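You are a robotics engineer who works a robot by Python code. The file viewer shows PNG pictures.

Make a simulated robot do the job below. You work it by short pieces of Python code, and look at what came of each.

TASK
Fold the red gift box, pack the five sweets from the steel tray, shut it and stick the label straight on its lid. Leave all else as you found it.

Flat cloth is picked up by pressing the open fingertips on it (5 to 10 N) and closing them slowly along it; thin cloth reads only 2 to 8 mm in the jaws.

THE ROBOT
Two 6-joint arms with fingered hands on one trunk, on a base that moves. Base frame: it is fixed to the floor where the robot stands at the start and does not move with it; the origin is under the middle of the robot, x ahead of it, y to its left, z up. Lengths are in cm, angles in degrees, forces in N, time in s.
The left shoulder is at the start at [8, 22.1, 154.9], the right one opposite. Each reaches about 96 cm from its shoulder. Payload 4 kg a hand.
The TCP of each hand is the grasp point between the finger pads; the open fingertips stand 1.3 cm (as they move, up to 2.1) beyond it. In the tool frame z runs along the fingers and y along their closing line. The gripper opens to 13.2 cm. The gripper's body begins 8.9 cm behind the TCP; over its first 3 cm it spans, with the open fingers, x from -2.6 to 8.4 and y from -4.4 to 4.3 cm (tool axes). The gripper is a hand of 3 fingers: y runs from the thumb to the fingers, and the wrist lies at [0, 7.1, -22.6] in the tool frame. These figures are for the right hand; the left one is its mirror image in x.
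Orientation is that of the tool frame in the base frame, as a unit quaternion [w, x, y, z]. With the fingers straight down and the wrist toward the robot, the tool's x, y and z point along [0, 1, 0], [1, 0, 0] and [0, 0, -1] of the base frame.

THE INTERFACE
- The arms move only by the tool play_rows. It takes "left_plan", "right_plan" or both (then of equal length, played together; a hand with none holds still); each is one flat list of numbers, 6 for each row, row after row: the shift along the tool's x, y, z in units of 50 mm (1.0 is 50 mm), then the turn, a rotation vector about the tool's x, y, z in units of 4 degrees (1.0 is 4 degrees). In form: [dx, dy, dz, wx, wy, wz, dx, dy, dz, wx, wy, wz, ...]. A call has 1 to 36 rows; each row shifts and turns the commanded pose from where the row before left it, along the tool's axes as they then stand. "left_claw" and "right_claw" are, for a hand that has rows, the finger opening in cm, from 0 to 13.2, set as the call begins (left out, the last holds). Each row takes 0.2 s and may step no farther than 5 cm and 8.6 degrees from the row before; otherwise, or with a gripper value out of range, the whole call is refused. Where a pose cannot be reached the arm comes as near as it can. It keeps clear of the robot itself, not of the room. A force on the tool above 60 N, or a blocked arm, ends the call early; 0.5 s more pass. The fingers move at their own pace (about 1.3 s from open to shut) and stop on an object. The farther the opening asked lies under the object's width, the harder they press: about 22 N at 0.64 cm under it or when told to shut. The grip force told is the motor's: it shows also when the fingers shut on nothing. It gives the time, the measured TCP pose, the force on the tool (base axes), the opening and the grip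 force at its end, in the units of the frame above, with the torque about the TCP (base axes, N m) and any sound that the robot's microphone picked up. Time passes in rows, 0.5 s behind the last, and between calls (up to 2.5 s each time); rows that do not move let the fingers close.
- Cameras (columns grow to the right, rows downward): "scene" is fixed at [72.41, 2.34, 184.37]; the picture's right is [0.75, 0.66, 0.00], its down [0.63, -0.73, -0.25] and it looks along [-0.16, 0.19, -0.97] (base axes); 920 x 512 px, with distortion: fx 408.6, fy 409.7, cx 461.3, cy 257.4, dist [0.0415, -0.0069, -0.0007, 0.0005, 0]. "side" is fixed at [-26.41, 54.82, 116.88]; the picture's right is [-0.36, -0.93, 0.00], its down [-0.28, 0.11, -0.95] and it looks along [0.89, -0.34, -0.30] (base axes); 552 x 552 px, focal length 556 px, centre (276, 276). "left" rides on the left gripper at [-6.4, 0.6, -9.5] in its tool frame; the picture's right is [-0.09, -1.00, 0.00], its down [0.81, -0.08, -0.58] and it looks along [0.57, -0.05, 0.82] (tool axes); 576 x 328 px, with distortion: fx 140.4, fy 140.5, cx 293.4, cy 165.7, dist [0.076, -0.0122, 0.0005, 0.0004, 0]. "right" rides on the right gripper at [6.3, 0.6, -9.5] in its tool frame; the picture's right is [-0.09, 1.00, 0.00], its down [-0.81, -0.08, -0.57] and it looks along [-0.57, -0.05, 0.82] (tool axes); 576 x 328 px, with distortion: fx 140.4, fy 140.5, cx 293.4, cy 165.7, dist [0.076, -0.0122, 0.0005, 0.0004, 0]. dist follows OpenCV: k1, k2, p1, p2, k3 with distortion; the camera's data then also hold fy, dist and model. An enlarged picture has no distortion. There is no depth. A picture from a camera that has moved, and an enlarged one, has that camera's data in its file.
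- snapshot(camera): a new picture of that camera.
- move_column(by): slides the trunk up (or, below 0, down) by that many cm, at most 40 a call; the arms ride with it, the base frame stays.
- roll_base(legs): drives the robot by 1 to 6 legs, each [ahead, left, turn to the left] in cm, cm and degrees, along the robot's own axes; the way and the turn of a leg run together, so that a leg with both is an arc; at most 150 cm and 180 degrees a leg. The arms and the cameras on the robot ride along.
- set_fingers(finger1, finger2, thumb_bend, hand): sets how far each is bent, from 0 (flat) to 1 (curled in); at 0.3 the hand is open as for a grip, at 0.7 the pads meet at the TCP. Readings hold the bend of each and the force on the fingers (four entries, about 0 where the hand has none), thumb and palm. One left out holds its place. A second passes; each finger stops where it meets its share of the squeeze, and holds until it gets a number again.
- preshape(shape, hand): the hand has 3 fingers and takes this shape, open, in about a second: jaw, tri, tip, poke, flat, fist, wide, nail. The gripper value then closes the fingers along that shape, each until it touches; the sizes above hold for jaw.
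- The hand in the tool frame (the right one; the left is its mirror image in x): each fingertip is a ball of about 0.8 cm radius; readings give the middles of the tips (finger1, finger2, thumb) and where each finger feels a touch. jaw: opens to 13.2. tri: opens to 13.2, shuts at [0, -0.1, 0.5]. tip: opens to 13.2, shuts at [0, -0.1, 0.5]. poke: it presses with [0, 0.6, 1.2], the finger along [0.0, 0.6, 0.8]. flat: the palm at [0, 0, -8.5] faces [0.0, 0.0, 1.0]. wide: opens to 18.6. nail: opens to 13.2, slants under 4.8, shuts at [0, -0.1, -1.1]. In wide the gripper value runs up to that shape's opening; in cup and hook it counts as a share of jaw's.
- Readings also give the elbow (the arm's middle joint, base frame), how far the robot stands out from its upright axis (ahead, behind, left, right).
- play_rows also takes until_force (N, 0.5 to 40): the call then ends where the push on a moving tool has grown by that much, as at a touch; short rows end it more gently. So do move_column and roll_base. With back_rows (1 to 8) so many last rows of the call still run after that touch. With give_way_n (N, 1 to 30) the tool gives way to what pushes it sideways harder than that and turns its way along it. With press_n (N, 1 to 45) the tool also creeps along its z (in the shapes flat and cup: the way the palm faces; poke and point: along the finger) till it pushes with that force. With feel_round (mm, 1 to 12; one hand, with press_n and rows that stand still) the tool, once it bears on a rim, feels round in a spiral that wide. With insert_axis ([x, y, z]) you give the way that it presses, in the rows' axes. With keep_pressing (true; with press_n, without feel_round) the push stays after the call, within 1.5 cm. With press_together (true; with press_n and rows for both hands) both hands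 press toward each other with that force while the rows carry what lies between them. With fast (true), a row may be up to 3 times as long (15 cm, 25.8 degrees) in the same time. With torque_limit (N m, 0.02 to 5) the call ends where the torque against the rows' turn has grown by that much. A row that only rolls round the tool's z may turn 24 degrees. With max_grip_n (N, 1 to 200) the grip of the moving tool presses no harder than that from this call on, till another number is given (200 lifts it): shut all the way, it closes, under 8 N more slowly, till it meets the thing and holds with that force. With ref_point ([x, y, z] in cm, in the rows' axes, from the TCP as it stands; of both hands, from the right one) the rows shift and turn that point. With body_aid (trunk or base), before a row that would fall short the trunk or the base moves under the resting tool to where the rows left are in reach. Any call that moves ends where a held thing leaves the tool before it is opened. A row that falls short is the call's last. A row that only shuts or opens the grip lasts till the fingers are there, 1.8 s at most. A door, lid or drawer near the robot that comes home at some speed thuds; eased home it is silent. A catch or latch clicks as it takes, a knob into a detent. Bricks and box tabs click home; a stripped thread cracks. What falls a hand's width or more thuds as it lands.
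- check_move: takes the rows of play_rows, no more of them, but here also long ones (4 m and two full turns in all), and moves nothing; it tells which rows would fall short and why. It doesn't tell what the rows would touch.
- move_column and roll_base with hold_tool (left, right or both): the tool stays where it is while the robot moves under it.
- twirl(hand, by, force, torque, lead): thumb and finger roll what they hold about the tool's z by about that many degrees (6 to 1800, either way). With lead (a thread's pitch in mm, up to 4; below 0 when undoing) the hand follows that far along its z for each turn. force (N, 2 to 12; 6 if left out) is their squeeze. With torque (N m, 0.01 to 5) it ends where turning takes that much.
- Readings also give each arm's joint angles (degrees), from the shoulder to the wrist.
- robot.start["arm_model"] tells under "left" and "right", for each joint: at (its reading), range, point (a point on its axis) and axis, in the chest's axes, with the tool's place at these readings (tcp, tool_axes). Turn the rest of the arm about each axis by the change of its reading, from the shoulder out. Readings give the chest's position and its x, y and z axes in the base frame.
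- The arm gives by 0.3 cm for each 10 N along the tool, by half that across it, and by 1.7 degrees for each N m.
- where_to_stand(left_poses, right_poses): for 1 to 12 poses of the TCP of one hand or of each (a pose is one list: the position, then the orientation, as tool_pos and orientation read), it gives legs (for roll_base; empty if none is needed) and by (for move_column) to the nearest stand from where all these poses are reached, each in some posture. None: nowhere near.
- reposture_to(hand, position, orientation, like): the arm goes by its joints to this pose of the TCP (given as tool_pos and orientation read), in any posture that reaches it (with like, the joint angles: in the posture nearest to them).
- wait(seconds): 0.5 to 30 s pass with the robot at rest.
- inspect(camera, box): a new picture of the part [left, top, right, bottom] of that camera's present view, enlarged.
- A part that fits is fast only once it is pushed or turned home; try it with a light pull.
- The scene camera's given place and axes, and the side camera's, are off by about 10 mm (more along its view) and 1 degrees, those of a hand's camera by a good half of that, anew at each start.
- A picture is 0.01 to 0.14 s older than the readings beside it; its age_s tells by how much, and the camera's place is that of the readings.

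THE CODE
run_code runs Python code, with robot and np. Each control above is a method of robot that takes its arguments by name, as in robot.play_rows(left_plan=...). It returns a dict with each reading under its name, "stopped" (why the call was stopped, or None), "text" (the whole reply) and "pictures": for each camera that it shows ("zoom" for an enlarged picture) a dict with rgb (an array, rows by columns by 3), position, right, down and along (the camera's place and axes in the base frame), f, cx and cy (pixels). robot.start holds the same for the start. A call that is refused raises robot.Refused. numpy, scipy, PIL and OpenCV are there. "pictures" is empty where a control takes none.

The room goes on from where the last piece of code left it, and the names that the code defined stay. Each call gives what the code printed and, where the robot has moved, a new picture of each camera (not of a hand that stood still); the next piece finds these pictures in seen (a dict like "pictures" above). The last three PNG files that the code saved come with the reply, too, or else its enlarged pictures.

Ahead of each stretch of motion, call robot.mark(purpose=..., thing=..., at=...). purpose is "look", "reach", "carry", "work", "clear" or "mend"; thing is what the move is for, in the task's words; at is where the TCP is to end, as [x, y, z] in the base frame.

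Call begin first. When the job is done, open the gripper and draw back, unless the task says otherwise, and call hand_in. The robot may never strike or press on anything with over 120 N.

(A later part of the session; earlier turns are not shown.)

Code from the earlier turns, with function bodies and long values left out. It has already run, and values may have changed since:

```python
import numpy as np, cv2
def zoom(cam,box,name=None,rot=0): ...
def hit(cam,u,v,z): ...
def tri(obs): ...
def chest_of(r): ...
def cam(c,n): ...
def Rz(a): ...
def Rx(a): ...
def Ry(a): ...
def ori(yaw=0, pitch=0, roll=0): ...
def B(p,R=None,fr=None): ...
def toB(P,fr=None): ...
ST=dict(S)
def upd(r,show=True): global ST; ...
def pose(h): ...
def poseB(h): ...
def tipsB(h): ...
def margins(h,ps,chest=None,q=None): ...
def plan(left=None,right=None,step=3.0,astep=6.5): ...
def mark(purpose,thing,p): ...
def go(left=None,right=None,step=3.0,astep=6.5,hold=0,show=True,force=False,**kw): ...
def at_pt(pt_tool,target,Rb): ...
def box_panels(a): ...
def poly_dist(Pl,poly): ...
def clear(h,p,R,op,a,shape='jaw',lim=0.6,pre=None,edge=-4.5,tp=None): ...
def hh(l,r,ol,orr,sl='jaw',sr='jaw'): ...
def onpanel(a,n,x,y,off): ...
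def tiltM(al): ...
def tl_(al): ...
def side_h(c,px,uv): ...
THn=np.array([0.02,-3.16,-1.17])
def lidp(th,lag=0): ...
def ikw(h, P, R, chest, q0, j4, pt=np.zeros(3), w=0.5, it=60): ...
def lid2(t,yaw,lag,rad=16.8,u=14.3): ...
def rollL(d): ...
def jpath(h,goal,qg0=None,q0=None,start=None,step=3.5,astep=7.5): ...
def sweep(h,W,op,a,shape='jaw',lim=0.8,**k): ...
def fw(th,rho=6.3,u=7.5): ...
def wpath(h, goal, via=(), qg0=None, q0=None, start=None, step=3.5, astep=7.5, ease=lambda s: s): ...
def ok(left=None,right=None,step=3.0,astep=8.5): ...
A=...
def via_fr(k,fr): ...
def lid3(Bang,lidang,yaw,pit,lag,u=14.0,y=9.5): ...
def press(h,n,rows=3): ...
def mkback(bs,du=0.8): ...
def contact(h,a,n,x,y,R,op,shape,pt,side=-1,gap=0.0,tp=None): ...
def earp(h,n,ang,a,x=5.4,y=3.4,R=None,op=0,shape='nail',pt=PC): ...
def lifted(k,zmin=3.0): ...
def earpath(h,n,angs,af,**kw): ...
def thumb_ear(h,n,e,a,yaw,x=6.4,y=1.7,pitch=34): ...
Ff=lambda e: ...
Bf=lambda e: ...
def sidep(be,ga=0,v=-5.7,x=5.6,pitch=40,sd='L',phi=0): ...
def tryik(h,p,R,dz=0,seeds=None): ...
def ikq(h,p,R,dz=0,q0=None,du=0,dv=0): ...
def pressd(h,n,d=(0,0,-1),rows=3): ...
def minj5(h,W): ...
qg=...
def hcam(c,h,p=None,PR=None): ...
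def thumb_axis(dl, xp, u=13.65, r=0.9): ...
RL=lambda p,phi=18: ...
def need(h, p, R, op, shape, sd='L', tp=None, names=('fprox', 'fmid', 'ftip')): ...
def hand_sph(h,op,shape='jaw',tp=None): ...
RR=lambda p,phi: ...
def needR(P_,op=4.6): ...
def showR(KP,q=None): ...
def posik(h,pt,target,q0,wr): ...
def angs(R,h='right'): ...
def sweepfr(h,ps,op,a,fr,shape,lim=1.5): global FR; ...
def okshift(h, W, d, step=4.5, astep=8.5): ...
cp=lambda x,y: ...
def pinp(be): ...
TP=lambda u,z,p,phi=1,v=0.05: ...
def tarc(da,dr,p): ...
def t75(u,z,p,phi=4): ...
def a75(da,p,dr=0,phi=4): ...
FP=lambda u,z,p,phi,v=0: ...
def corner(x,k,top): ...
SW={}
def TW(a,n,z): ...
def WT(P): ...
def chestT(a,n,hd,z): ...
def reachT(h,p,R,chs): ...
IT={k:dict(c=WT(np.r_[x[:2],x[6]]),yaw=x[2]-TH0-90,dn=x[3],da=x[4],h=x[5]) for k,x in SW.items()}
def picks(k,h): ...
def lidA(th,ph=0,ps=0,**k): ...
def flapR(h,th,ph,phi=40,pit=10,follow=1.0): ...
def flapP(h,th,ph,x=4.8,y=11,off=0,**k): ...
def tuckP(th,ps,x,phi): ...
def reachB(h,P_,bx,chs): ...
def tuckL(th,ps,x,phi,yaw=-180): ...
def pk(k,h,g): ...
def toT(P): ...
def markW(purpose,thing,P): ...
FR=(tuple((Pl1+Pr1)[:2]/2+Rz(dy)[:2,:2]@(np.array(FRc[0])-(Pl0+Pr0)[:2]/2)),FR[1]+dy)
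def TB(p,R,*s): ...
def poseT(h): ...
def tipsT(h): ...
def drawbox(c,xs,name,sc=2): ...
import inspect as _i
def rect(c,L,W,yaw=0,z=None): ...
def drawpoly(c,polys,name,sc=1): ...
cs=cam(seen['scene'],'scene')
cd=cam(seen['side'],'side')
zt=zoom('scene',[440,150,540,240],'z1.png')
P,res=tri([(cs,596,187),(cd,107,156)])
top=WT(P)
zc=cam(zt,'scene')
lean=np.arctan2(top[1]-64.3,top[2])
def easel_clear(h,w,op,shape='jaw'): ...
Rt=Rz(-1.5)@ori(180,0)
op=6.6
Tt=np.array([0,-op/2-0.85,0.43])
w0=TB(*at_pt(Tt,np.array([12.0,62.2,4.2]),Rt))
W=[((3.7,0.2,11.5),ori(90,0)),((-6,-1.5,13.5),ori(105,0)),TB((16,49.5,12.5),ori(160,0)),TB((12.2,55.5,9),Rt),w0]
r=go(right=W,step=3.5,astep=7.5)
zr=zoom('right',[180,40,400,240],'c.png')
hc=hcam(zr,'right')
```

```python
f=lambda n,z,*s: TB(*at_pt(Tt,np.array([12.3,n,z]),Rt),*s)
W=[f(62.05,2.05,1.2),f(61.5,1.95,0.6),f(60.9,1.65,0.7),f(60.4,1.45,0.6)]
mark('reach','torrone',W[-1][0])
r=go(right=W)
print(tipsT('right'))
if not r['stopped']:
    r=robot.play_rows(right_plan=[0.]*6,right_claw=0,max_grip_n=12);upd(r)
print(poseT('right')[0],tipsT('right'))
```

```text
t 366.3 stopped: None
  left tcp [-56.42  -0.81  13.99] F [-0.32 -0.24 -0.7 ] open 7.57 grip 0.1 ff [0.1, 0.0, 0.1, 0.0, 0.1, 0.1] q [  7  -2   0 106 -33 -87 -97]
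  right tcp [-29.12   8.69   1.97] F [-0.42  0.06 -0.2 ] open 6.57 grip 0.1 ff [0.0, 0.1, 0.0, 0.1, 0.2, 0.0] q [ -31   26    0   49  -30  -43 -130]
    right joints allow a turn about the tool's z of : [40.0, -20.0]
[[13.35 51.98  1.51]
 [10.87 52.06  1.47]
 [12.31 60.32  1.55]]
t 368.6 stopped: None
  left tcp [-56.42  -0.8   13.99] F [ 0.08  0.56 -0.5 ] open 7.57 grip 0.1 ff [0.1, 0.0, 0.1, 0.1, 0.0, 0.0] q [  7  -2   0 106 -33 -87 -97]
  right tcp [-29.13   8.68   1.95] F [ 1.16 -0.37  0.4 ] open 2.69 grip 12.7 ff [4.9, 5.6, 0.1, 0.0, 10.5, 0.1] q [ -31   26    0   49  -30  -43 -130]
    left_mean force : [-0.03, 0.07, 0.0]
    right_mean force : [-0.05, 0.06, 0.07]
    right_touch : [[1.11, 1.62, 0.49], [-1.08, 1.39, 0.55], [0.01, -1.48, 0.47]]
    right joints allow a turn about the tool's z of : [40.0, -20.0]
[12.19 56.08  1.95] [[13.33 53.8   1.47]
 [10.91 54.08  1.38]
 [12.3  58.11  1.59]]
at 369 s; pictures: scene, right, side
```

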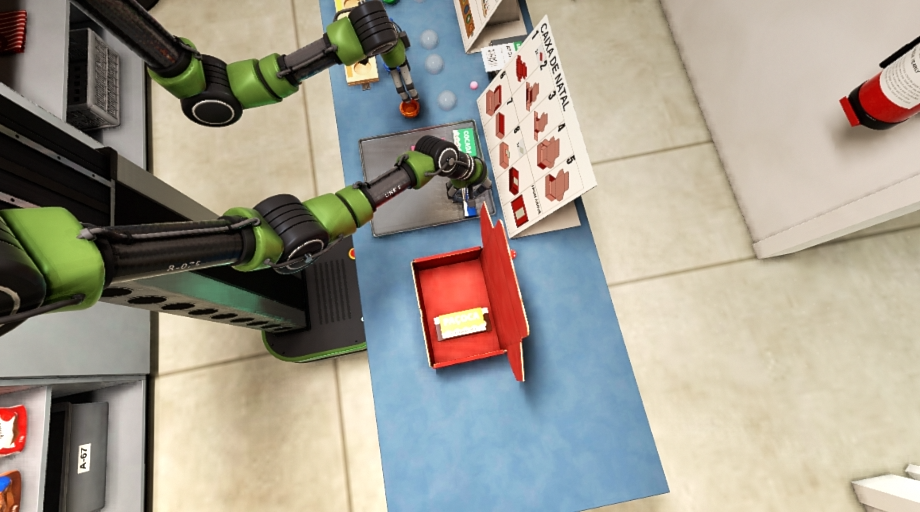

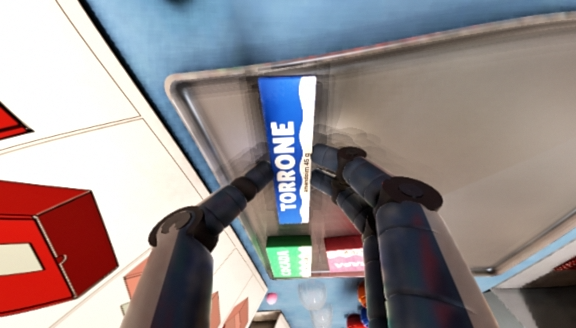

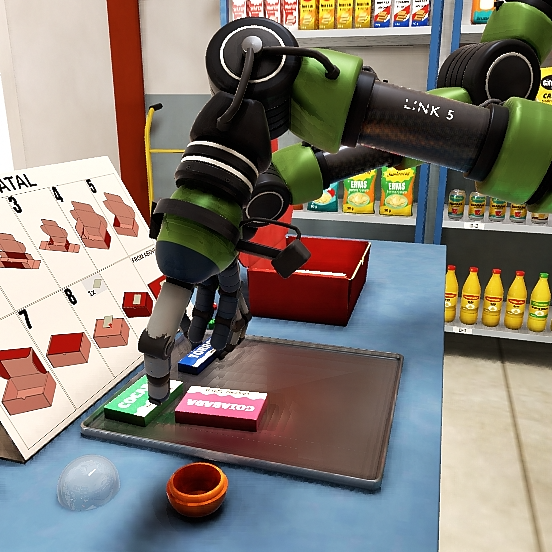

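```python
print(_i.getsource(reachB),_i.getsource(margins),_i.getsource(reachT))
for k in('goiabada','cocada'):
    it=IT[k]
    for t in(0,3,5,8):
        R_=Rz(it['yaw'])@Rx(t)@ori(-90,0)
        W=[TB((*it['c'][:2],7),R_),TB((*it['c'][:2],1.95),R_)]
        Rpl=Rz(-90)@Rx(t)@ori(-90,0)
        op=7.6 if k=='goiabada' else 10.2
        print(k,t,ok(left=W),easel_clear('left',W[1],op),clear('left',(-5.4,0,1.7 if k=='goiabada' else 3.3),Rpl,op-0.6,A,lim=1.2))
```

```text
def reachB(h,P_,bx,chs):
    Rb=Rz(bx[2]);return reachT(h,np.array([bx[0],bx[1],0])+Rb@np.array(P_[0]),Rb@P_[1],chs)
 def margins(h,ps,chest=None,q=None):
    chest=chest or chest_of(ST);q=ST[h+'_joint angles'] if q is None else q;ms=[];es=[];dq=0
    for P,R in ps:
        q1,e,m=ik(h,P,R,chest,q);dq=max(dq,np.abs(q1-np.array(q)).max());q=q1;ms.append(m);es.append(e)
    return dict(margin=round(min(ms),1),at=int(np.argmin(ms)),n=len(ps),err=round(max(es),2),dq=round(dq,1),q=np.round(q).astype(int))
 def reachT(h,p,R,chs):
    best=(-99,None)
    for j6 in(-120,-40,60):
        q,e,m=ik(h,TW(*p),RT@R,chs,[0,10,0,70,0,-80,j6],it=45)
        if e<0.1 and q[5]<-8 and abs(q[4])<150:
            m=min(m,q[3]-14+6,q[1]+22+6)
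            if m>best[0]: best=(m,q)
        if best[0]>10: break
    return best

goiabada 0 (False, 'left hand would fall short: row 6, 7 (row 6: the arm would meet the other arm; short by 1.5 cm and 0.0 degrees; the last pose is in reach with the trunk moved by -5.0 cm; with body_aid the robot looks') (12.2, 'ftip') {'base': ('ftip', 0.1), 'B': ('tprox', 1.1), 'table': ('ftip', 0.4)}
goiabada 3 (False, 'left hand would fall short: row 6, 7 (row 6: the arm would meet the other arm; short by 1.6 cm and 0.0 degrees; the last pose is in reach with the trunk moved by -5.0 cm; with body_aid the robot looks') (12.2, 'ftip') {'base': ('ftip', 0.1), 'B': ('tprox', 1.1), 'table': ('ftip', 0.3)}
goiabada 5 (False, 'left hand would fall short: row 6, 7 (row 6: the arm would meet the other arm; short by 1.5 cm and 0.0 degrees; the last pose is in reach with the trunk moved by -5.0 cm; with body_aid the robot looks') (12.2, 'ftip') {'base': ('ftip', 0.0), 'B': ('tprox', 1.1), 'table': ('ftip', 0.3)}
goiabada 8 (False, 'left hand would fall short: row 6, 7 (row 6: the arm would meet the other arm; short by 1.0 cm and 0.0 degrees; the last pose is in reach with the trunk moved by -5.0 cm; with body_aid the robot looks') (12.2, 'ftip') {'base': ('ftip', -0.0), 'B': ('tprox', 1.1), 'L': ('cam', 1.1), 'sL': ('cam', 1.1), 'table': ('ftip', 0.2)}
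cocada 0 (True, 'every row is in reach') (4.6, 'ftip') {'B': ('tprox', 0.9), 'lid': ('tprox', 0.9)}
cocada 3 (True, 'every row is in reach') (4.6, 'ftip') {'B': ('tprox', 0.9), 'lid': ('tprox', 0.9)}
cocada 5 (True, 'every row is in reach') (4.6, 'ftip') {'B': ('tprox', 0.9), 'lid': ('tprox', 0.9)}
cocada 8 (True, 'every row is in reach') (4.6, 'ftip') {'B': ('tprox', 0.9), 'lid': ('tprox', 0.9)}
at 369 s; pictures: scene, side
```

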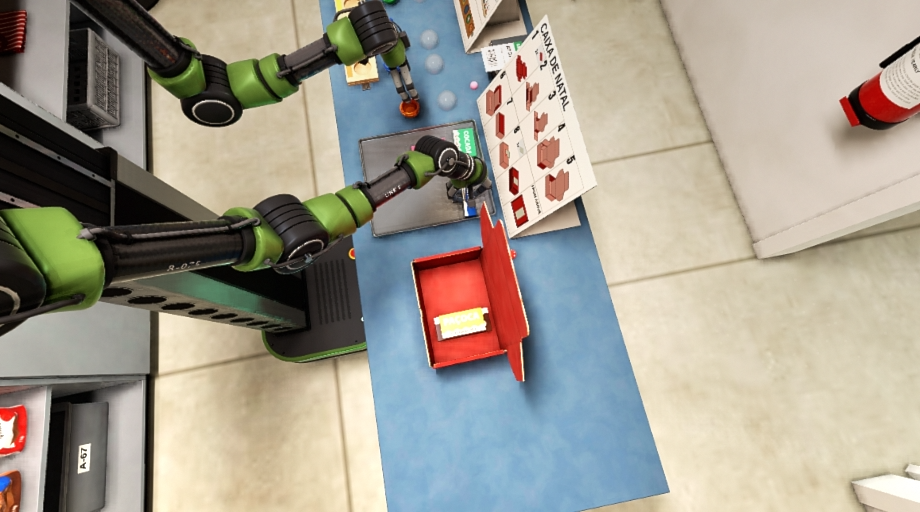

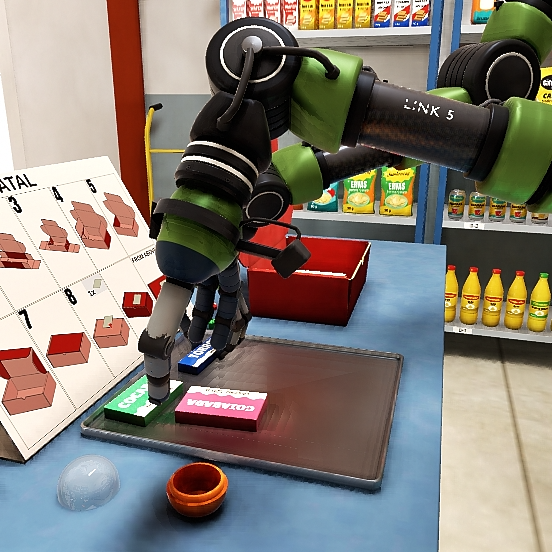

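```python
Rg=Rz(5.2)@ori(-90,0)
Wr=[TB((12.1,55.6,5.5),Rt),TB((13,49,12),ori(168,0)),((-6,-1.2,13.5),ori(108,0)),((3.0,0,12.5),ori(95,0)),((3.7,0.2,8.5),ori(94,0)),((3.7,0.2,5.1),ori(94,0),2.0)]
pl=poseB('left')
Wl=[(pl[0]+[0.3,0,0],pl[1],0.04),TB((-8,47.5,11),Rz(3)@RL(2,5),1.2),TB((-2.1,48.4,5.6),Rg,1.2)]
ps=plan(left=Wl,right=Wr,step=3.2,astep=7)
tb=lambda x:(toB(x[0]),Rz(-FR[1])@x[1])
print(len(ps['left']),min(hh(tb(a),tb(b),7.6,2.7) for a,b in zip(ps['left'],ps['right'])))
sw=sweep('right',Wr,2.7,A,lim=2.0);print(sw)
# the bar's ends against the lid's flap and walls
def bar_clear(W,h,L,Wd):
    o=99
    for P,R in plan(**{h:W},step=1.5)[h]:
        p,Rb=toB(P),Rz(-FR[1])@R
        pts=np.array([p+Rb@np.array([sx*L/2,sy*Wd/2,z]) for sx in(-1,0,1) for sy in(-1,1) for z in(0,1.45)])
        for n,(M,poly) in box_panels(A).items():
            if n=='base': continue
            d=poly_dist((pts-M[:3,3])@M[:3,:3],poly).min()-0.125
            if d<o: o=d;w=(n,p.round(1))
    return round(o,1),w
print(bar_clear(Wr,'right',12.6,2.9),ok(left=Wl,right=Wr))
```

```text
22 (9.5, 'housing', 'housing')
{'sR': ('tprox', 1.9, 21), 'iR': ('tprox', 1.9, 21)}
(np.float64(1.8), ('B', array([3.7, 0.2, 5.1]))) (True, 'every row is in reach')
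at 369 s; pictures: scene, side
```

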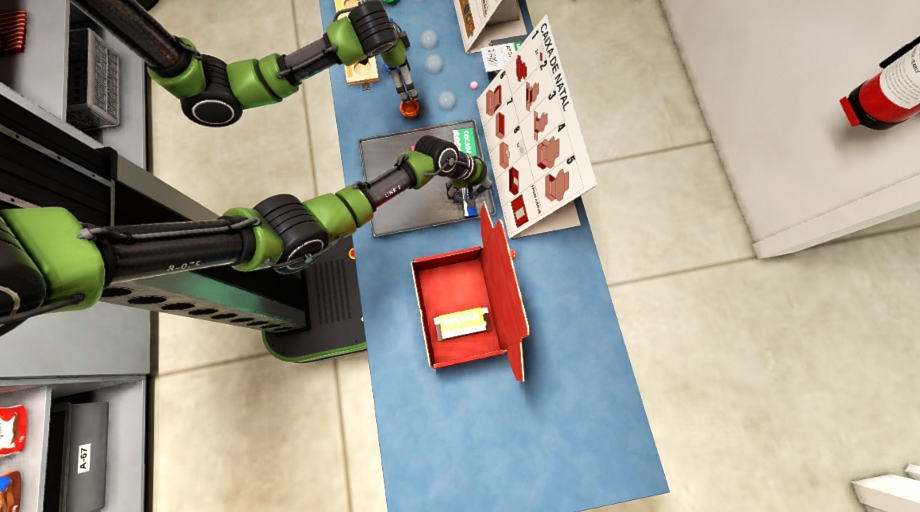

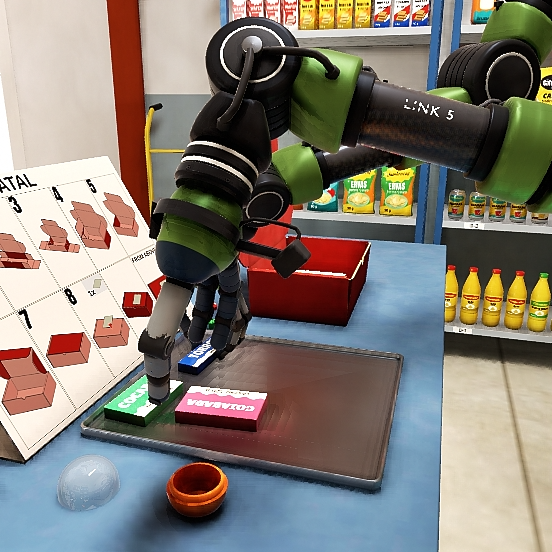

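```python
mark('carry','torrone',(3.7,0.2,4.3))
r=go(left=Wl,right=Wr,step=3.2,astep=7)
if not r['stopped'] and ST['right_opening']>2.2:
    r=go(right=[((3.7,0.2,3.9),ori(94,0))],step=0.6,until_force=3)
```

```text
t 374.2 stopped: None
  left tcp [-43.58   1.25   5.58] F [ 0.68  0.26 -0.5 ] open 7.57 grip 0.1 ff [0.1, 0.0, 0.0, 0.0, 0.1, 0.0] q [-13  12   0  76 -38 -99 -74]
  right tcp [3.83 0.4  4.83] F [-0.67 -0.76  0.1 ] open 2.7 grip 12.2 ff [4.9, 6.3, 0.1, 0.0, 11.3, 0.0] q [ -1   7   0  80 -40 -85 -91]
    right_touch : [[1.2, 1.59, 0.52], [-1.11, 1.37, 0.44], [0.03, -1.49, 0.4]]
    left joints allow a turn about the tool's z of : [90.0, -30.0]
    right joints allow a turn about the tool's z of : [60.0, -70.0]
t 375.3 stopped: stopped in row 2 (right hand): the force on the tool changed by as much as was asked; the commanded pose now lies on the row's line, as far along as the tool got
  left tcp [-43.51   1.33   5.59] F [ 0.28 -0.04  0.2 ] open 7.57 grip 0.0 ff [0.0, 0.1, 0.1, 0.0, 0.0, 0.1] q [-13  12   0  76 -38 -99 -74]
  right tcp [3.74 0.31 4.48] F [ 0.33 -0.76  2.4 ] open 2.75 grip 12.2 ff [5.8, 6.7, 0.0, 0.0, 12.5, 0.0] q [ -1   7   0  79 -40 -85 -90]
    right_touch : [[1.13, 1.57, 0.38], [-1.11, 1.35, 0.46], [-0.06, -1.53, 0.48]]
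    right joints allow a turn about the tool's z of : [60.0, -70.0]
    stopped in row 2 (right hand) : the force on the tool changed by as much as was asked; the commanded pose now lies on the row's line, as far along as the tool got
at 375 s; pictures: scene, right, left, side
```

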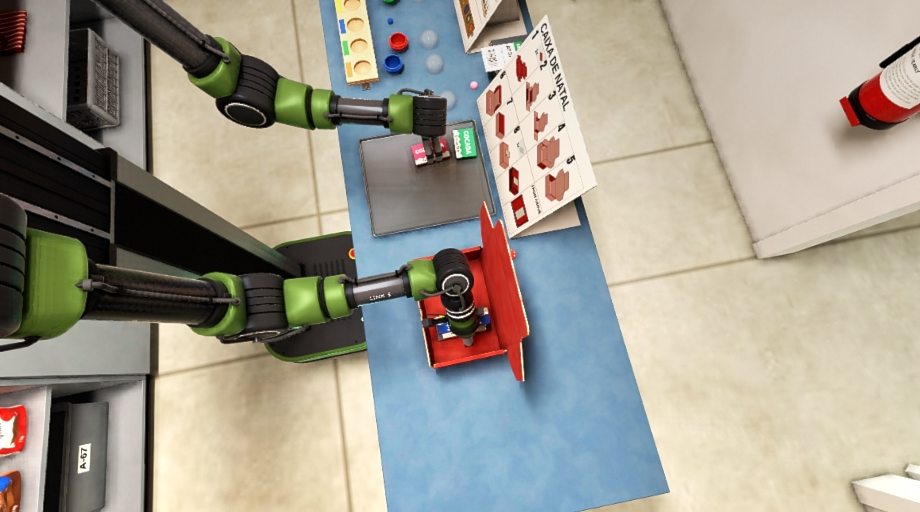

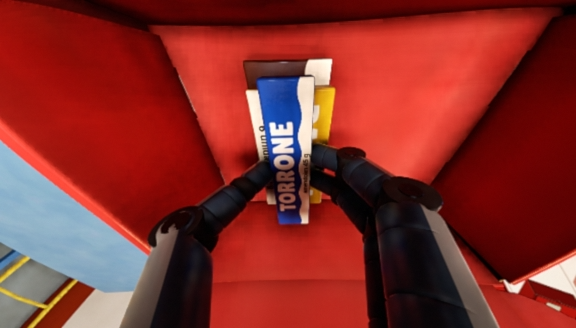

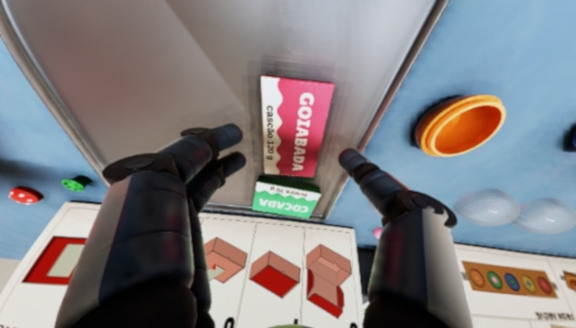

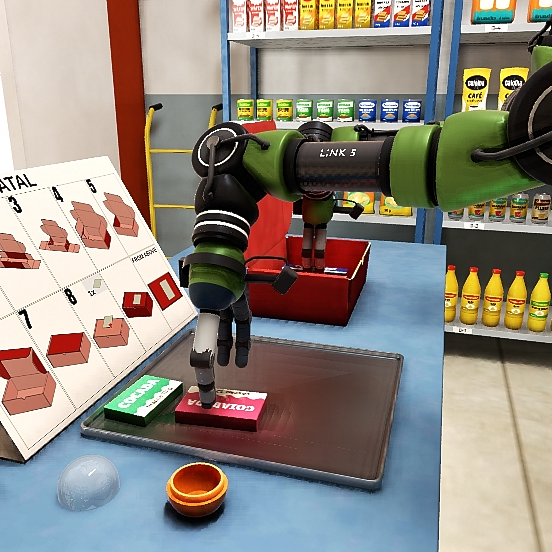

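```python
rawl2=robot.snapshot(camera='left')['pictures']['left'];PRl2=pose('left');tipsl2=tipsB('left')
hc=hcam(rawl2,'left');drawbox(hc,[SW[k] for k in('goiabada','cocada')],'c.png',2)
for th,ph in((94,4),(94,50),(94,92),(75,92),(55,92),(45,92)):
    for h in('left','right'):
        w=flapP(h,th,ph,follow=0.7);print(th,ph,h,w[0],'z',w[1][:,2],'y',w[1][:,1],clear(h,w[0],w[1],0.3,lidA(th,ph),'nail',lim=0.8,edge=-30))
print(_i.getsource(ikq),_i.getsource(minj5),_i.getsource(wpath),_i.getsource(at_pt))
print(THn)
```

```text
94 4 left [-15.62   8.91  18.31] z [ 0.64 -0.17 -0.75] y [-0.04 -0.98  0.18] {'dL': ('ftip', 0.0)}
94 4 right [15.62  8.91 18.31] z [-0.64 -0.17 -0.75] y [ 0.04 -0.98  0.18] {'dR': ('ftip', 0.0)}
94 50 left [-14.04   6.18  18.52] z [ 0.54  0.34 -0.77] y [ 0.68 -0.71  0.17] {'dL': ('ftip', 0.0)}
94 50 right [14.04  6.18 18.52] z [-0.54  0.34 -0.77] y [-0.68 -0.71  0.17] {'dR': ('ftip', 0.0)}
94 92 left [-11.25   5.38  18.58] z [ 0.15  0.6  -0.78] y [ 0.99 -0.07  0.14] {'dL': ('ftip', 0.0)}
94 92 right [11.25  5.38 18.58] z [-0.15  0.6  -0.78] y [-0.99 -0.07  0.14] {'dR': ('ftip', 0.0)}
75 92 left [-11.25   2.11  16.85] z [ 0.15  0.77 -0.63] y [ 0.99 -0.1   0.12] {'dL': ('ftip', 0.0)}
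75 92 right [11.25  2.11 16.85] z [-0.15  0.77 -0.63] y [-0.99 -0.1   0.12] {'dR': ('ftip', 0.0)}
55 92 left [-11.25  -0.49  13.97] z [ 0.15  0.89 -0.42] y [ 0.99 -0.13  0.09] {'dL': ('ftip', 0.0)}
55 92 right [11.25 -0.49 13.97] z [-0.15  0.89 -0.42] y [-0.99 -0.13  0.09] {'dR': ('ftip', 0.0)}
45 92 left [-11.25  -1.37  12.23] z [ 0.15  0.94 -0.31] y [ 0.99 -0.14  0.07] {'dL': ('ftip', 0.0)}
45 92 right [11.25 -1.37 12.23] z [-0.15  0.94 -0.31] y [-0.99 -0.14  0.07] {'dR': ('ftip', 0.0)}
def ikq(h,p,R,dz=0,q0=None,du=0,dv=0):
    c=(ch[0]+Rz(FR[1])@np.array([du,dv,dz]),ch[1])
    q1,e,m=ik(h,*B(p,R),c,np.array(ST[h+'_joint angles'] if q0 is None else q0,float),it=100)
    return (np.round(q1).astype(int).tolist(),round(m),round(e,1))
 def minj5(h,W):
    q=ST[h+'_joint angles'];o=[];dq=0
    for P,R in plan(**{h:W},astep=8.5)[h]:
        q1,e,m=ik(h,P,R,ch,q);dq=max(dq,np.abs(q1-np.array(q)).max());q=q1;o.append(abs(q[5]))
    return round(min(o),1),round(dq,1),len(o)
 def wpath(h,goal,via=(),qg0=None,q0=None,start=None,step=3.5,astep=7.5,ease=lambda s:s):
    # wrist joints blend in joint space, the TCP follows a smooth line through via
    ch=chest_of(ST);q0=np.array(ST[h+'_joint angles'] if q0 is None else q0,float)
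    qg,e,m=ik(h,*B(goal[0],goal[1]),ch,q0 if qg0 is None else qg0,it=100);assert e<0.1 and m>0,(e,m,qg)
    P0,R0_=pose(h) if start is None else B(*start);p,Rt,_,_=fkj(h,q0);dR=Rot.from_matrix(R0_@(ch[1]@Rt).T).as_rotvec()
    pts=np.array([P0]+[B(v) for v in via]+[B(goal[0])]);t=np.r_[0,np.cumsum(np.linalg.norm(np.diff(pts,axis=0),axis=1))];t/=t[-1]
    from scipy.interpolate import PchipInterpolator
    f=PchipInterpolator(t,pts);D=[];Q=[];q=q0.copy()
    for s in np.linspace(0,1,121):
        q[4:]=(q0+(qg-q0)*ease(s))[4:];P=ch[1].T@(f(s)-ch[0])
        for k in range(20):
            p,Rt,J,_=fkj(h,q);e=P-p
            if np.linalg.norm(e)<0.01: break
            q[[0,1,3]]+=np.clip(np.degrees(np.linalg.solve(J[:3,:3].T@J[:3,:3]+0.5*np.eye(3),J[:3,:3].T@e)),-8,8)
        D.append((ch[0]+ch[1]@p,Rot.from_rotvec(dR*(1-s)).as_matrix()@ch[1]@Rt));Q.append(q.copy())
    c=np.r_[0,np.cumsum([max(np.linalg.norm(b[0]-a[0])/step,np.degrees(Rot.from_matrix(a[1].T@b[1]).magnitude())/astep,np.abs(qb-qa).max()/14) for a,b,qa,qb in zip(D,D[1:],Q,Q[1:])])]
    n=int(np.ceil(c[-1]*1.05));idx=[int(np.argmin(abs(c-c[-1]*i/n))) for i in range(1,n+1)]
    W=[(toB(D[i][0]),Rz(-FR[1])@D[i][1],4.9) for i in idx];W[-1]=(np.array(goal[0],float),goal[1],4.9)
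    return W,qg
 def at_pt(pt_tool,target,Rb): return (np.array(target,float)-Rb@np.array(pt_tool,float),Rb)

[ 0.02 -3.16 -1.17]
at 375 s; pictures: c.png
```

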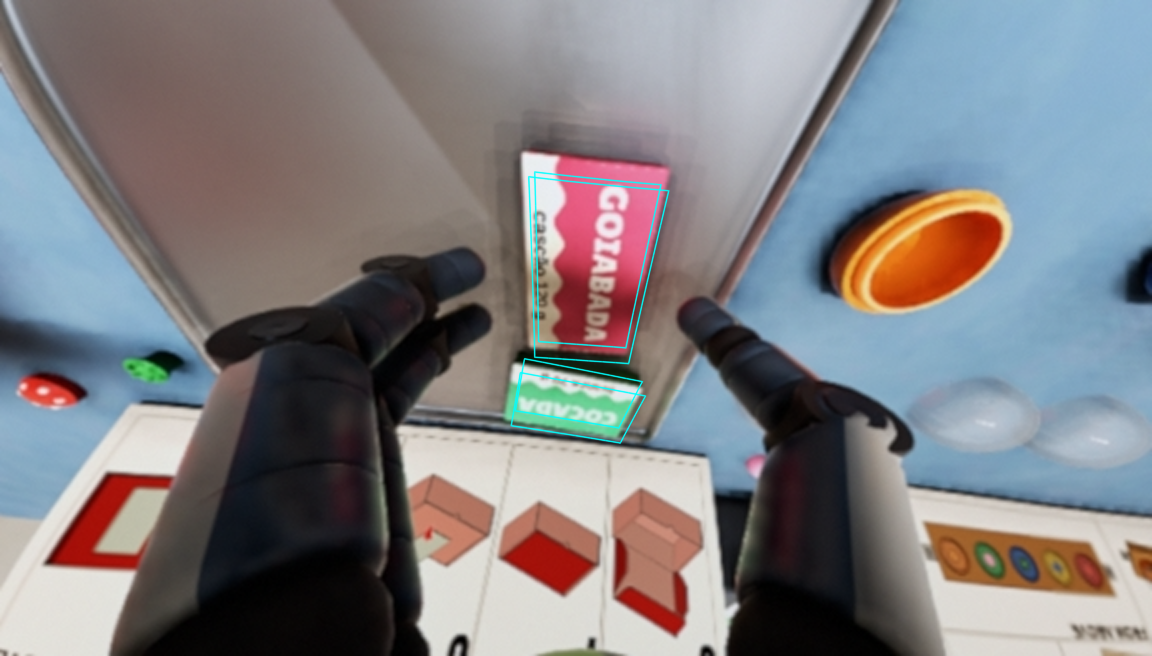

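```python
mark('clear','torrone',(5,-0.5,13))
r=robot.play_rows(right_plan=[0.]*6,right_claw=4.8);upd(r,show=False)
wl=TB((-2.1,48.4,1.95),Rg,1.3)
mark('reach','goiabada',wl[0])
r=go(left=[wl],right=[((3.9,0.2,9),ori(94,0)),((5,-0.5,13),ori(94,0))],step=3.5)
if not r['stopped']:
    r=robot.play_rows(left_plan=[0.]*6,left_claw=0,max_grip_n=12);upd(r)
print(poseT('left')[0],tipsT('left'))
```

```text
t 378.5 stopped: None
  left tcp [-43.5    1.05   1.93] F [-0.6 -0.7 -1.3] open 7.57 grip 0.1 ff [0.0, 0.1, 0.1, 0.0, 0.0, 0.0] q [-13  13   0  68 -38 -94 -70]
  right tcp [ 4.96 -0.46 13.09] F [0.48 0.36 0.4 ] open 4.86 grip 0.0 ff [0.0, 0.0, 0.1, 0.0, 0.0, 0.0] q [   1    5    0   96  -40  -95 -101]
    left joints allow a turn about the tool's z of : [90.0, -250.0]
    right joints allow a turn about the tool's z of : [30.0, -70.0]
t 380.0 stopped: None
  left tcp [-43.52   1.04   1.9 ] F [-0.08 -0.06 -1.3 ] open 5.35 grip 11.3 ff [5.5, 5.6, 0.0, 0.0, 11.1, 0.1] q [-13  13   0  68 -38 -94 -70]
  right tcp [ 4.9  -0.39 13.07] F [0.11 0.84 0.1 ] open 4.86 grip 0.0 ff [0.0, 0.0, 0.0, 0.0, 0.0, 0.1] q [   0    5    0   96  -40  -95 -101]
    left_mean force : [0.01, -0.07, 0.13]
    left_touch : [[-1.18, 2.98, 0.49], [1.11, 2.93, 0.43], [-0.06, -2.84, 0.38]]
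    right_mean force : [0.09, -0.21, 0.04]
    left joints allow a turn about the tool's z of : [90.0, -250.0]
[-2.13 48.3   1.9 ] [[ 1.46 47.46  1.39]
 [ 1.2  49.78  1.34]
 [-5.61 47.99  1.58]]
at 380 s; pictures: scene, right, left, side
```

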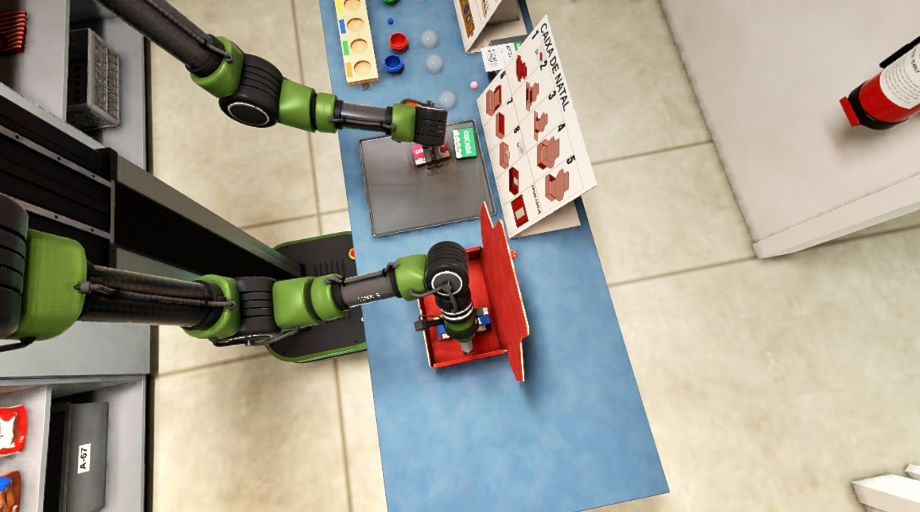

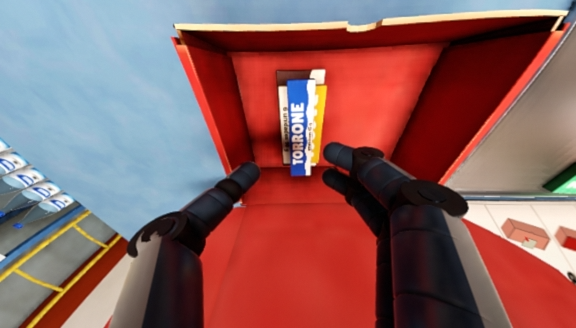

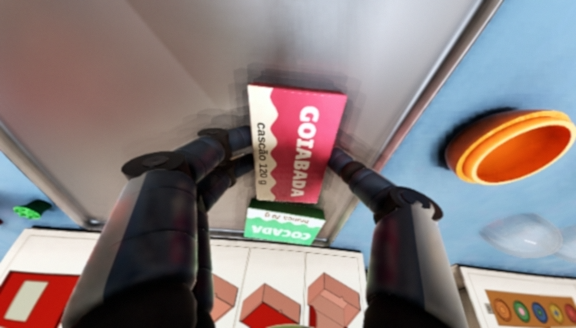

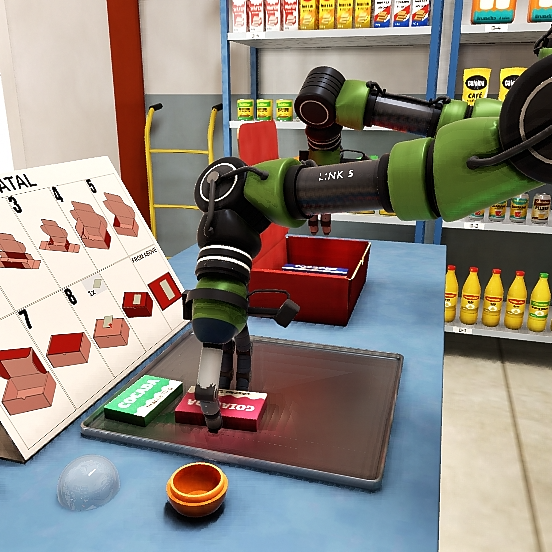

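```python
ch=chest_of(ST)
for h in('right','left'):
    q=None
    for th,ph in((94,4),(94,30),(94,60),(94,92),(80,92),(65,92),(55,92),(45,92)):
        w=flapP(h,th,ph,follow=0.6);o=ikq(h,*w,q0=q if q is not None else ([0,10,0,70,0,-60,-30] if h=='right' else [-30,10,0,70,0,-60,-130]));q=o[0];print(h,th,ph,o)
wp=flapP('right',94,4);wait_r=(wp[0]+np.array([8,-1.0,4]),wp[1])
Wr,qg=wpath('right',wait_r,via=[(15,-1.5,16),(23,2.5,20)])
print(len(Wr),qg,sweep('right',Wr,4.8,A,lim=2.5),ok(right=Wr))
Rpl=ori(-180,0)
Wl=[TB((-2.1,48.3,6),Rg),TB((6,47,12.5),ori(-105,0)),TB((20,45.5,13.5),ori(-150,0)),((-8,-1,13),ori(-177,0)),((-4.6,0,9),Rpl),((-4.6,0,2.6),Rpl,2.3)]
print(sweep('left',Wl,5.4,A,lim=2.0),bar_clear(Wl,'left',9.8,5.6))
ps=plan(left=Wl,right=Wr,step=3.2,astep=7)
print(len(ps['left']),min(hh(tb(a),tb(b),5.4,4.8) for a,b in zip(ps['left'],ps['right'])),ok(left=Wl,right=Wr))
```

```text
right 94 4 ([34, 36, 0, 52, 46, -81, -203], -31, np.float64(0.0))
right 94 30 ([35, 19, 0, 79, 38, -72, -178], -6, np.float64(0.0))
right 94 60 ([31, 5, 0, 99, 16, -60, -143], 29, np.float64(0.0))
right 94 92 ([17, -3, 0, 108, -23, -64, -92], 39, np.float64(0.0))
right 80 92 ([19, -11, 0, 110, -22, -50, -88], 37, np.float64(0.0))
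right 65 92 ([23, -17, 0, 107, -22, -33, -83], 40, np.float64(0.0))
right 55 92 ([25, -20, 0, 103, -25, -20, -77], 44, np.float64(0.0))
right 45 92 ([27, -20, 0, 96, -40, -8, -59], 46, np.float64(0.0))
left 94 4 ([-19, 20, 0, 77, 23, -56, -151], 21, np.float64(0.0))
left 94 30 ([-26, 11, 0, 90, -7, -56, -110], 57, np.float64(0.0))
left 94 60 ([-39, 11, 0, 91, -36, -73, -68], 42, np.float64(0.0))
left 94 92 ([-49, 22, 0, 76, -47, -99, -35], 16, np.float64(0.0))
left 80 92 ([-53, 17, 0, 78, -53, -96, -26], 19, np.float64(0.0))
left 65 92 ([-58, 13, 0, 75, -60, -93, -14], 22, np.float64(0.0))
left 55 92 ([-61, 12, 0, 70, -64, -92, -5], 23, np.float64(0.0))
left 45 92 ([-63, 13, 0, 62, -69, -91, 6], 24, np.float64(0.0))
Traceback (most recent call last):
  File "code188", line 7, in <module>
    Wr,qg=wpath('right',wait_r,via=[(15,-1.5,16),(23,2.5,20)])
          ~~~~~^^^^^^^^^^^^^^^^^^^^^^^^^^^^^^^^^^^^^^^^^^^^^^^
  File "code48", line 5, in wpath
    qg,e,m=ik(h,*B(goal[0],goal[1]),ch,q0 if qg0 is None else qg0,it=100);assert e<0.1 and m>0,(e,m,qg)
                                                                                 ^^^^^^^^^^^^^
AssertionError: (np.float64(0.0031543676271860565), np.float64(-35.50246909973009), array([  40.22,   45.71,    0.  ,   40.87,   45.68,  -85.81, -207.5 ]))
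at 380 s; pictures: none, as the robot has not moved
```

```python
print([ (j.get('range') if isinstance(j,dict) else j) for j in robot.start['arm_model']['right']['joints']] if 'joints' in robot.start['arm_model']['right'] else robot.start['arm_model']['right'])
def fR(h,th,ph,phi=40,pit=0,follow=0.6,swap=False):
    s=-1 if h=='left' else 1
    return Rx((90-th)*follow)@Rz(s*(90-ph))@Rx(phi)@ori(-s*90 if swap else s*90,pit)
def fP(h,th,ph,x=4.8,y=11,off=0,**k):
    s=-1 if h=='left' else 1
    return at_pt(np.array([0,0,0.45]),onpanel(lidA(th,ph),'dL' if s<0 else 'dR',s*x,y,off),fR(h,th,ph,**k))
seq=((94,4),(94,30),(94,60),(94,92),(80,92),(65,92),(55,92),(45,92))
for phi,fol in((40,0.6),(40,1.0),(25,1.0),(55,0.6)):
    q=[10,20,0,60,0,-70,-20];print('phi',phi,fol)
    for th,ph in seq:
        w=fP('right',th,ph,phi=phi,follow=fol,swap=True);o=ikq('right',*w,q0=q);q=o[0]
        c=clear('right',*w,0.3,lidA(th,ph),'jaw',lim=1.5,edge=-30);c.pop('dR',0);print('  ',th,ph,o,c)
```

```text
{'at': [6.23, 46.03, 0.0, 30.42, -4.43, -116.07, -6.74], 'range': [[-107.0, 107.0], [-66.0, 124.0], [0.0, 0.0], [2.0, 147.0], [-164.0, 164.0], [-115.0, 115.0], [-172.0, 172.0]], 'point': [[7.37, -22.05, 10.41], [7.41, -22.05, 0.05], [15.49, -22.93, -7.73], [36.95, -25.27, -23.15], [46.66, -26.33, -29.36], [69.16, -28.79, -34.73], [64.69, -28.79, -40.12]], 'axis': [[0.0038, -0.0002, -1.0], [-0.1085, -0.9941, -0.0002], [0.0, 0.0, 0.0], [-0.1085, -0.9941, -0.0002], [0.9673, -0.1055, -0.2307], [-0.0905, -0.9931, 0.075], [-0.638, 0.0, -0.77]], 'slides': [False, False, False, False, False, False, False], 'tcp': [62.23, -28.79, -57.33], 'tool_axes': [[0.0001, 1.0, -0.0001], [1.0, -0.0001, 0.0062], [0.0062, -0.0001, -1.0]]}
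phi 40 0.6
   94 4 ([30, 61, 0, 7, 9, -122, -40], -7, np.float64(4.7)) {}
   94 30 ([35, 72, 0, -22, 25, -100, -26], -24, np.float64(0.0)) {}
   94 60 ([37, 84, 0, -56, 47, -71, -25], -58, np.float64(0.0)) {}
   94 92 ([32, 88, 0, -79, 89, -52, -38], -81, np.float64(0.0)) {}
   80 92 ([36, 82, 0, -80, 95, -58, -55], -82, np.float64(0.0)) {}
   65 92 ([41, 74, 0, -77, 96, -65, -69], -79, np.float64(0.0)) {}
   55 92 ([44, 68, 0, -73, 95, -69, -75], -75, np.float64(0.0)) {}
   45 92 ([47, 62, 0, -66, 93, -73, -79], -68, np.float64(0.0)) {'tuck': ('cam', 1.2)}
phi 40 1.0
   94 4 ([30, 61, 0, 6, 8, -123, -40], -8, np.float64(5.1)) {}
   94 30 ([35, 71, 0, -20, 25, -102, -25], -22, np.float64(0.0)) {}
   94 60 ([37, 84, 0, -56, 46, -71, -23], -58, np.float64(0.0)) {}
   94 92 ([31, 88, 0, -78, 87, -51, -36], -80, np.float64(0.0)) {}
   80 92 ([37, 80, 0, -80, 96, -61, -60], -82, np.float64(0.0)) {}
   65 92 ([44, 69, 0, -73, 96, -72, -77], -75, np.float64(0.0)) {}
   55 92 ([47, 60, 0, -64, 93, -79, -83], -66, np.float64(0.0)) {}
   45 92 ([50, 50, 0, -50, 91, -87, -86], -52, np.float64(0.0)) {}
phi 25 1.0
   94 4 ([26, 61, 0, 10, 2, -120, -30], -5, np.float64(2.2)) {}
   94 30 ([30, 77, 0, -27, 17, -95, -14], -29, np.float64(0.0)) {}
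   94 60 ([31, 87, 0, -54, 37, -70, -4], -56, np.float64(0.0)) {}
   94 92 ([28, 92, 0, -73, 69, -48, -6], -75, np.float64(0.0)) {}
   80 92 ([33, 87, 0, -80, 87, -51, -38], -82, np.float64(0.0)) {}
   65 92 ([40, 77, 0, -78, 94, -61, -63], -80, np.float64(0.0)) {}
   55 92 ([44, 69, 0, -73, 94, -68, -73], -75, np.float64(0.0)) {}
   45 92 ([48, 60, 0, -64, 92, -76, -80], -66, np.float64(0.0)) {}
phi 55 0.6
   94 4 ([33, 62, 0, 0, 12, -125, -51], -10, np.float64(8.1)) {}
   94 30 ([39, 45, 0, 28, 39, -126, -21], -11, np.float64(0.0)) {}
   94 60 ([42, 16, 0, 77, 62, -117, 16], -2, np.float64(0.0)) {}
   94 92 ([35, -4, 0, 102, 61, -85, 38], 30, np.float64(0.0)) {}
   80 92 ([40, -9, 0, 101, 68, -83, 24], 32, np.float64(0.0)) {}
   65 92 ([44, -12, 0, 94, 76, -83, 7], 32, np.float64(0.0)) {}
   55 92 ([47, -12, 0, 87, 81, -84, -4], 31, np.float64(0.0)) {}
   45 92 ([49, -10, 0, 78, 85, -86, -16], 29, np.float64(0.0)) {}
at 380 s; pictures: none, as the robot has not moved
```

```python
def fR(h,th,ph,phi=40,pit=0,follow=0.6,mis=0):
    s=-1 if h=='left' else 1
    return Rx((90-th)*follow)@Rz(s*(90-ph-mis))@Rx(phi)@ori(s*90,pit)
for phi in(-10,0,20,40,60,80,100):
  for pit in(-20,0,20):
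    row=[]
    q=[17,-3,0,108,-23,-64,-92]
    for ph in(92,60,45,30,15,4):
        w=fP('right',94,ph,phi=phi,pit=pit);o=ikq('right',*w,q0=q);q=o[0];row.append((ph,q[5],q[6],o[1]))
    print(phi,pit,row)
```

```text
-10 -20 [(92, -102, -108, 13), (60, -76, -131, 39), (45, -63, -145, 27), (30, -53, -163, 9), (15, -48, -188, -16), (4, -49, -206, -34)]
-10 0 [(92, -106, -112, 9), (60, -87, -139, 28), (45, -80, -153, 19), (30, -74, -169, 3), (15, -70, -185, -13), (4, -69, -198, -26)]
-10 20 [(92, -109, -114, 6), (60, -96, -142, 19), (45, -91, -156, 16), (30, -87, -169, 3), (15, -84, -183, -11), (4, -82, -194, -22)]
0 -20 [(92, -99, -102, 16), (60, -71, -126, 44), (45, -59, -142, 30), (30, -51, -164, 8), (15, -50, -189, -17), (4, -53, -206, -34)]
0 0 [(92, -101, -108, 14), (60, -83, -137, 32), (45, -77, -153, 19), (30, -73, -169, 3), (15, -71, -186, -14), (4, -72, -198, -26)]
0 20 [(92, -104, -112, 11), (60, -93, -143, 22), (45, -89, -157, 15), (30, -86, -171, 1), (15, -85, -185, -13), (4, -84, -195, -23)]
20 -20 [(92, -90, -86, 25), (60, -59, -116, 40), (45, -48, -139, 33), (30, -47, -167, 5), (15, -52, -191, -19), (4, -58, -205, -33)]
20 0 [(92, -88, -98, 27), (60, -71, -134, 38), (45, -68, -153, 19), (30, -69, -171, 1), (15, -72, -188, -16), (4, -76, -199, -27)]
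20 20 [(92, -89, -108, 26), (60, -83, -144, 28), (45, -83, -159, 13), (30, -84, -174, -2), (15, -85, -189, -17), (4, -86, -199, -27)]
40 -20 [(92, -79, -65, 36), (60, -41, -104, 38), (45, -36, -142, 30), (30, -43, -174, -2), (15, -54, -193, -21), (4, -63, -203, -31)]
40 0 [(92, -68, -83, 36), (60, -54, -136, 36), (45, -58, -158, 14), (30, -65, -176, -4), (15, -73, -191, -19), (4, -78, -201, -29)]
40 20 [(92, -66, -105, 38), (60, -70, -149, 23), (45, -76, -165, 7), (30, -80, -180, -8), (15, -84, -195, -23), (4, -83, -208, -36)]
60 -20 [(92, -69, -38, 45), (60, -21, -93, 42), (45, -26, -159, 13), (30, -42, -183, -11), (15, -57, -196, -24), (4, -66, -203, -31)]
60 0 [(92, -44, -60, 38), (60, -38, -149, 23), (45, -51, -170, 2), (30, -63, -184, -12), (15, -74, -197, -25), (4, -79, -209, -37)]
60 20 [(92, -37, -108, 40), (60, -59, -163, 9), (45, -70, -176, -4), (30, -78, -190, -18), (15, -80, -213, -41), (4, -83, -222, -50)]
80 -20 [(92, -64, -5, 51), (60, -2, 25, 40), (45, 24, -12, 59), (30, 44, -14, 63), (15, 60, -19, 55), (4, 70, -27, 39)]
80 0 [(92, -28, -10, 48), (60, 31, -3, 58), (45, 50, -8, 62), (30, 65, -15, 50), (15, 77, -31, 21), (4, 85, -30, 21)]
80 20 [(92, -10, -156, 16), (60, -55, -184, -12), (45, -70, -192, -20), (30, -80, -211, -39), (15, -91, -210, -38), (4, -100, -211, -39)]
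100 -20 [(92, -67, 30, 48), (60, -23, 95, -14), (45, -33, 144, -66), (30, -50, 157, -82), (15, -67, 155, -88), (4, -72, 160, -94)]
100 0 [(92, -38, 50, 32), (60, -40, 145, -69), (45, -57, 154, -82), (30, -74, 148, -87), (15, -84, 155, -95), (4, -92, 159, -100)]
100 20 [(92, 30, -69, 56), (60, 63, -28, 51), (45, 80, -36, 18), (30, 89, -29, 18), (15, 101, -24, 14), (4, 111, -22, 4)]
at 380 s; pictures: none, as the robot has not moved
```

```python
def fR(h,th,ph,phi=None,pit=8,ph0=40):
    s=-1 if h=='left' else 1
    phi=(30 if s<0 else 15) if phi is None else phi
    return Rx(94-th)@Rz(s*(90-max(ph,ph0)))@Rx(phi)@ori(s*90,pit)
seq=((94,4),(94,20),(94,40),(94,65),(94,92),(80,92),(65,92),(55,92),(48,92))
qs={'right':[17,-3,0,108,-23,-64,-150],'left':[-26,11,0,90,-7,-56,-110]}
for th,ph in seq:
    ws={h:fP(h,th,ph) for h in qs};out=[]
    for h in qs:
        o=ikq(h,*ws[h],q0=qs[h]);qs[h]=o[0]
        c=clear(h,*ws[h],0.3,lidA(th,ph),'jaw',lim=1.5,edge=-30);c.pop('dR',0);c.pop('dL',0);out.append((o[0],o[1],c))
    print(th,ph,out,hh(ws['left'],ws['right'],.3,.3)[0])
wl=fP('left',48,92)
for ps_ in(40,50,60,70,80):
    print(ps_,clear('left',*wl,0.3,lidA(48,92,ps_),'jaw',lim=2.5,edge=-30).get('tuck'),clear('left',*wl,3,lidA(48,92,ps_),'jaw',lim=2.5,edge=-30).get('tuck'))
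```

```text
94 4 [([25, 20, 0, 87, 5, -72, -161], 11, {}), ([-30, 15, 0, 89, -22, -68, -100], 47, {})] 27.6
94 20 [([25, 18, 0, 90, 5, -73, -161], 11, {}), ([-31, 14, 0, 92, -23, -69, -99], 46, {})] 27.1
94 40 [([25, 15, 0, 94, 5, -75, -161], 11, {}), ([-33, 13, 0, 93, -24, -71, -97], 44, {})] 25.4
94 65 [([21, 11, 0, 101, -12, -78, -133], 37, {}), ([-42, 15, 0, 90, -39, -87, -69], 28, {})] 16.5
94 92 [([13, 9, 0, 102, -28, -90, -103], 25, {}), ([-48, 25, 0, 76, -44, -106, -42], 9, {})] 3.9
80 92 [([17, -3, 0, 111, -24, -74, -97], 36, {}), ([-54, 17, 0, 80, -53, -101, -29], 14, {})] 3.9
65 92 [([21, -15, 0, 113, -22, -50, -89], 34, {}), ([-61, 12, 0, 75, -63, -96, -11], 19, {})] 3.9
55 92 [([24, -20, 0, 109, -23, -32, -83], 38, {}), ([-64, 12, 0, 66, -70, -95, 4], 20, {})] 3.9
48 92 [([27, -22, 0, 104, -26, -19, -76], 43, {}), ([-66, 14, 0, 56, -74, -95, 15], 20, {})] 3.9
40 None None
50 ('fprox', 2.3) ('fprox', 2.3)
60 ('fprox', 1.1) ('fprox', 1.1)
70 ('fprox', -0.1) ('fprox', -0.1)
80 ('fprox', -1.0) ('fprox', -0.9)
at 380 s; pictures: none, as the robot has not moved
```

```python
def fR(h,th,ph,phi=None,pit=11,ph0=40):
    s=-1 if h=='left' else 1
    phi=(35 if s<0 else 15) if phi is None else phi
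    return Rx(94-th)@Rz(s*(90-max(ph,ph0)))@Rx(phi)@ori(s*90,pit)
wp=fP('right',94,4);wait_r=(wp[0]-8*wp[1][:,2],wp[1]);print(wait_r[0])
Wr,qg=wpath('right',wait_r,via=[(12,-1.5,17.5),(17.5,1.5,23)])
print(len(Wr),qg,sweep('right',Wr,4.8,A,lim=2.5),ok(right=Wr))
Rpl=ori(-180,0)
Wl=[TB((-2.1,48.3,6),Rg),TB((6,47,12.5),ori(-105,0)),TB((20,45.5,13.5),ori(-150,0)),((-8,-1,13),ori(-177,0)),((-4.6,0,9),Rpl),((-4.6,0,2.6),Rpl,2.3)]
print(sweep('left',Wl,5.4,A,lim=2.0),bar_clear(Wl,'left',9.8,5.6))
ps=plan(left=Wl,right=Wr,step=3.2,astep=7)
print(len(ps['left']),min(hh(tb(a),tb(b),5.4,4.8) for a,b in zip(ps['left'],ps['right'])),ok(left=Wl,right=Wr))
```

```text
[19.07  8.96 27.22]
9 [  27.96   26.49    0.     90.21    7.16  -85.17 -163.14] {} (True, 'every row is in reach')
{'lid': ('tprox', 1.5, 20), 'B': ('tprox', 1.4, 21), 'base': ('ftip', 1.0, 21), 'table': ('ftip', 1.3, 21)} (np.float64(1.3), ('sL', array([-6.3, -0.5, 11. ])))
23 (16.5, 'housing', 'fmid') (True, 'every row is in reach')
at 380 s; pictures: scene, side
```

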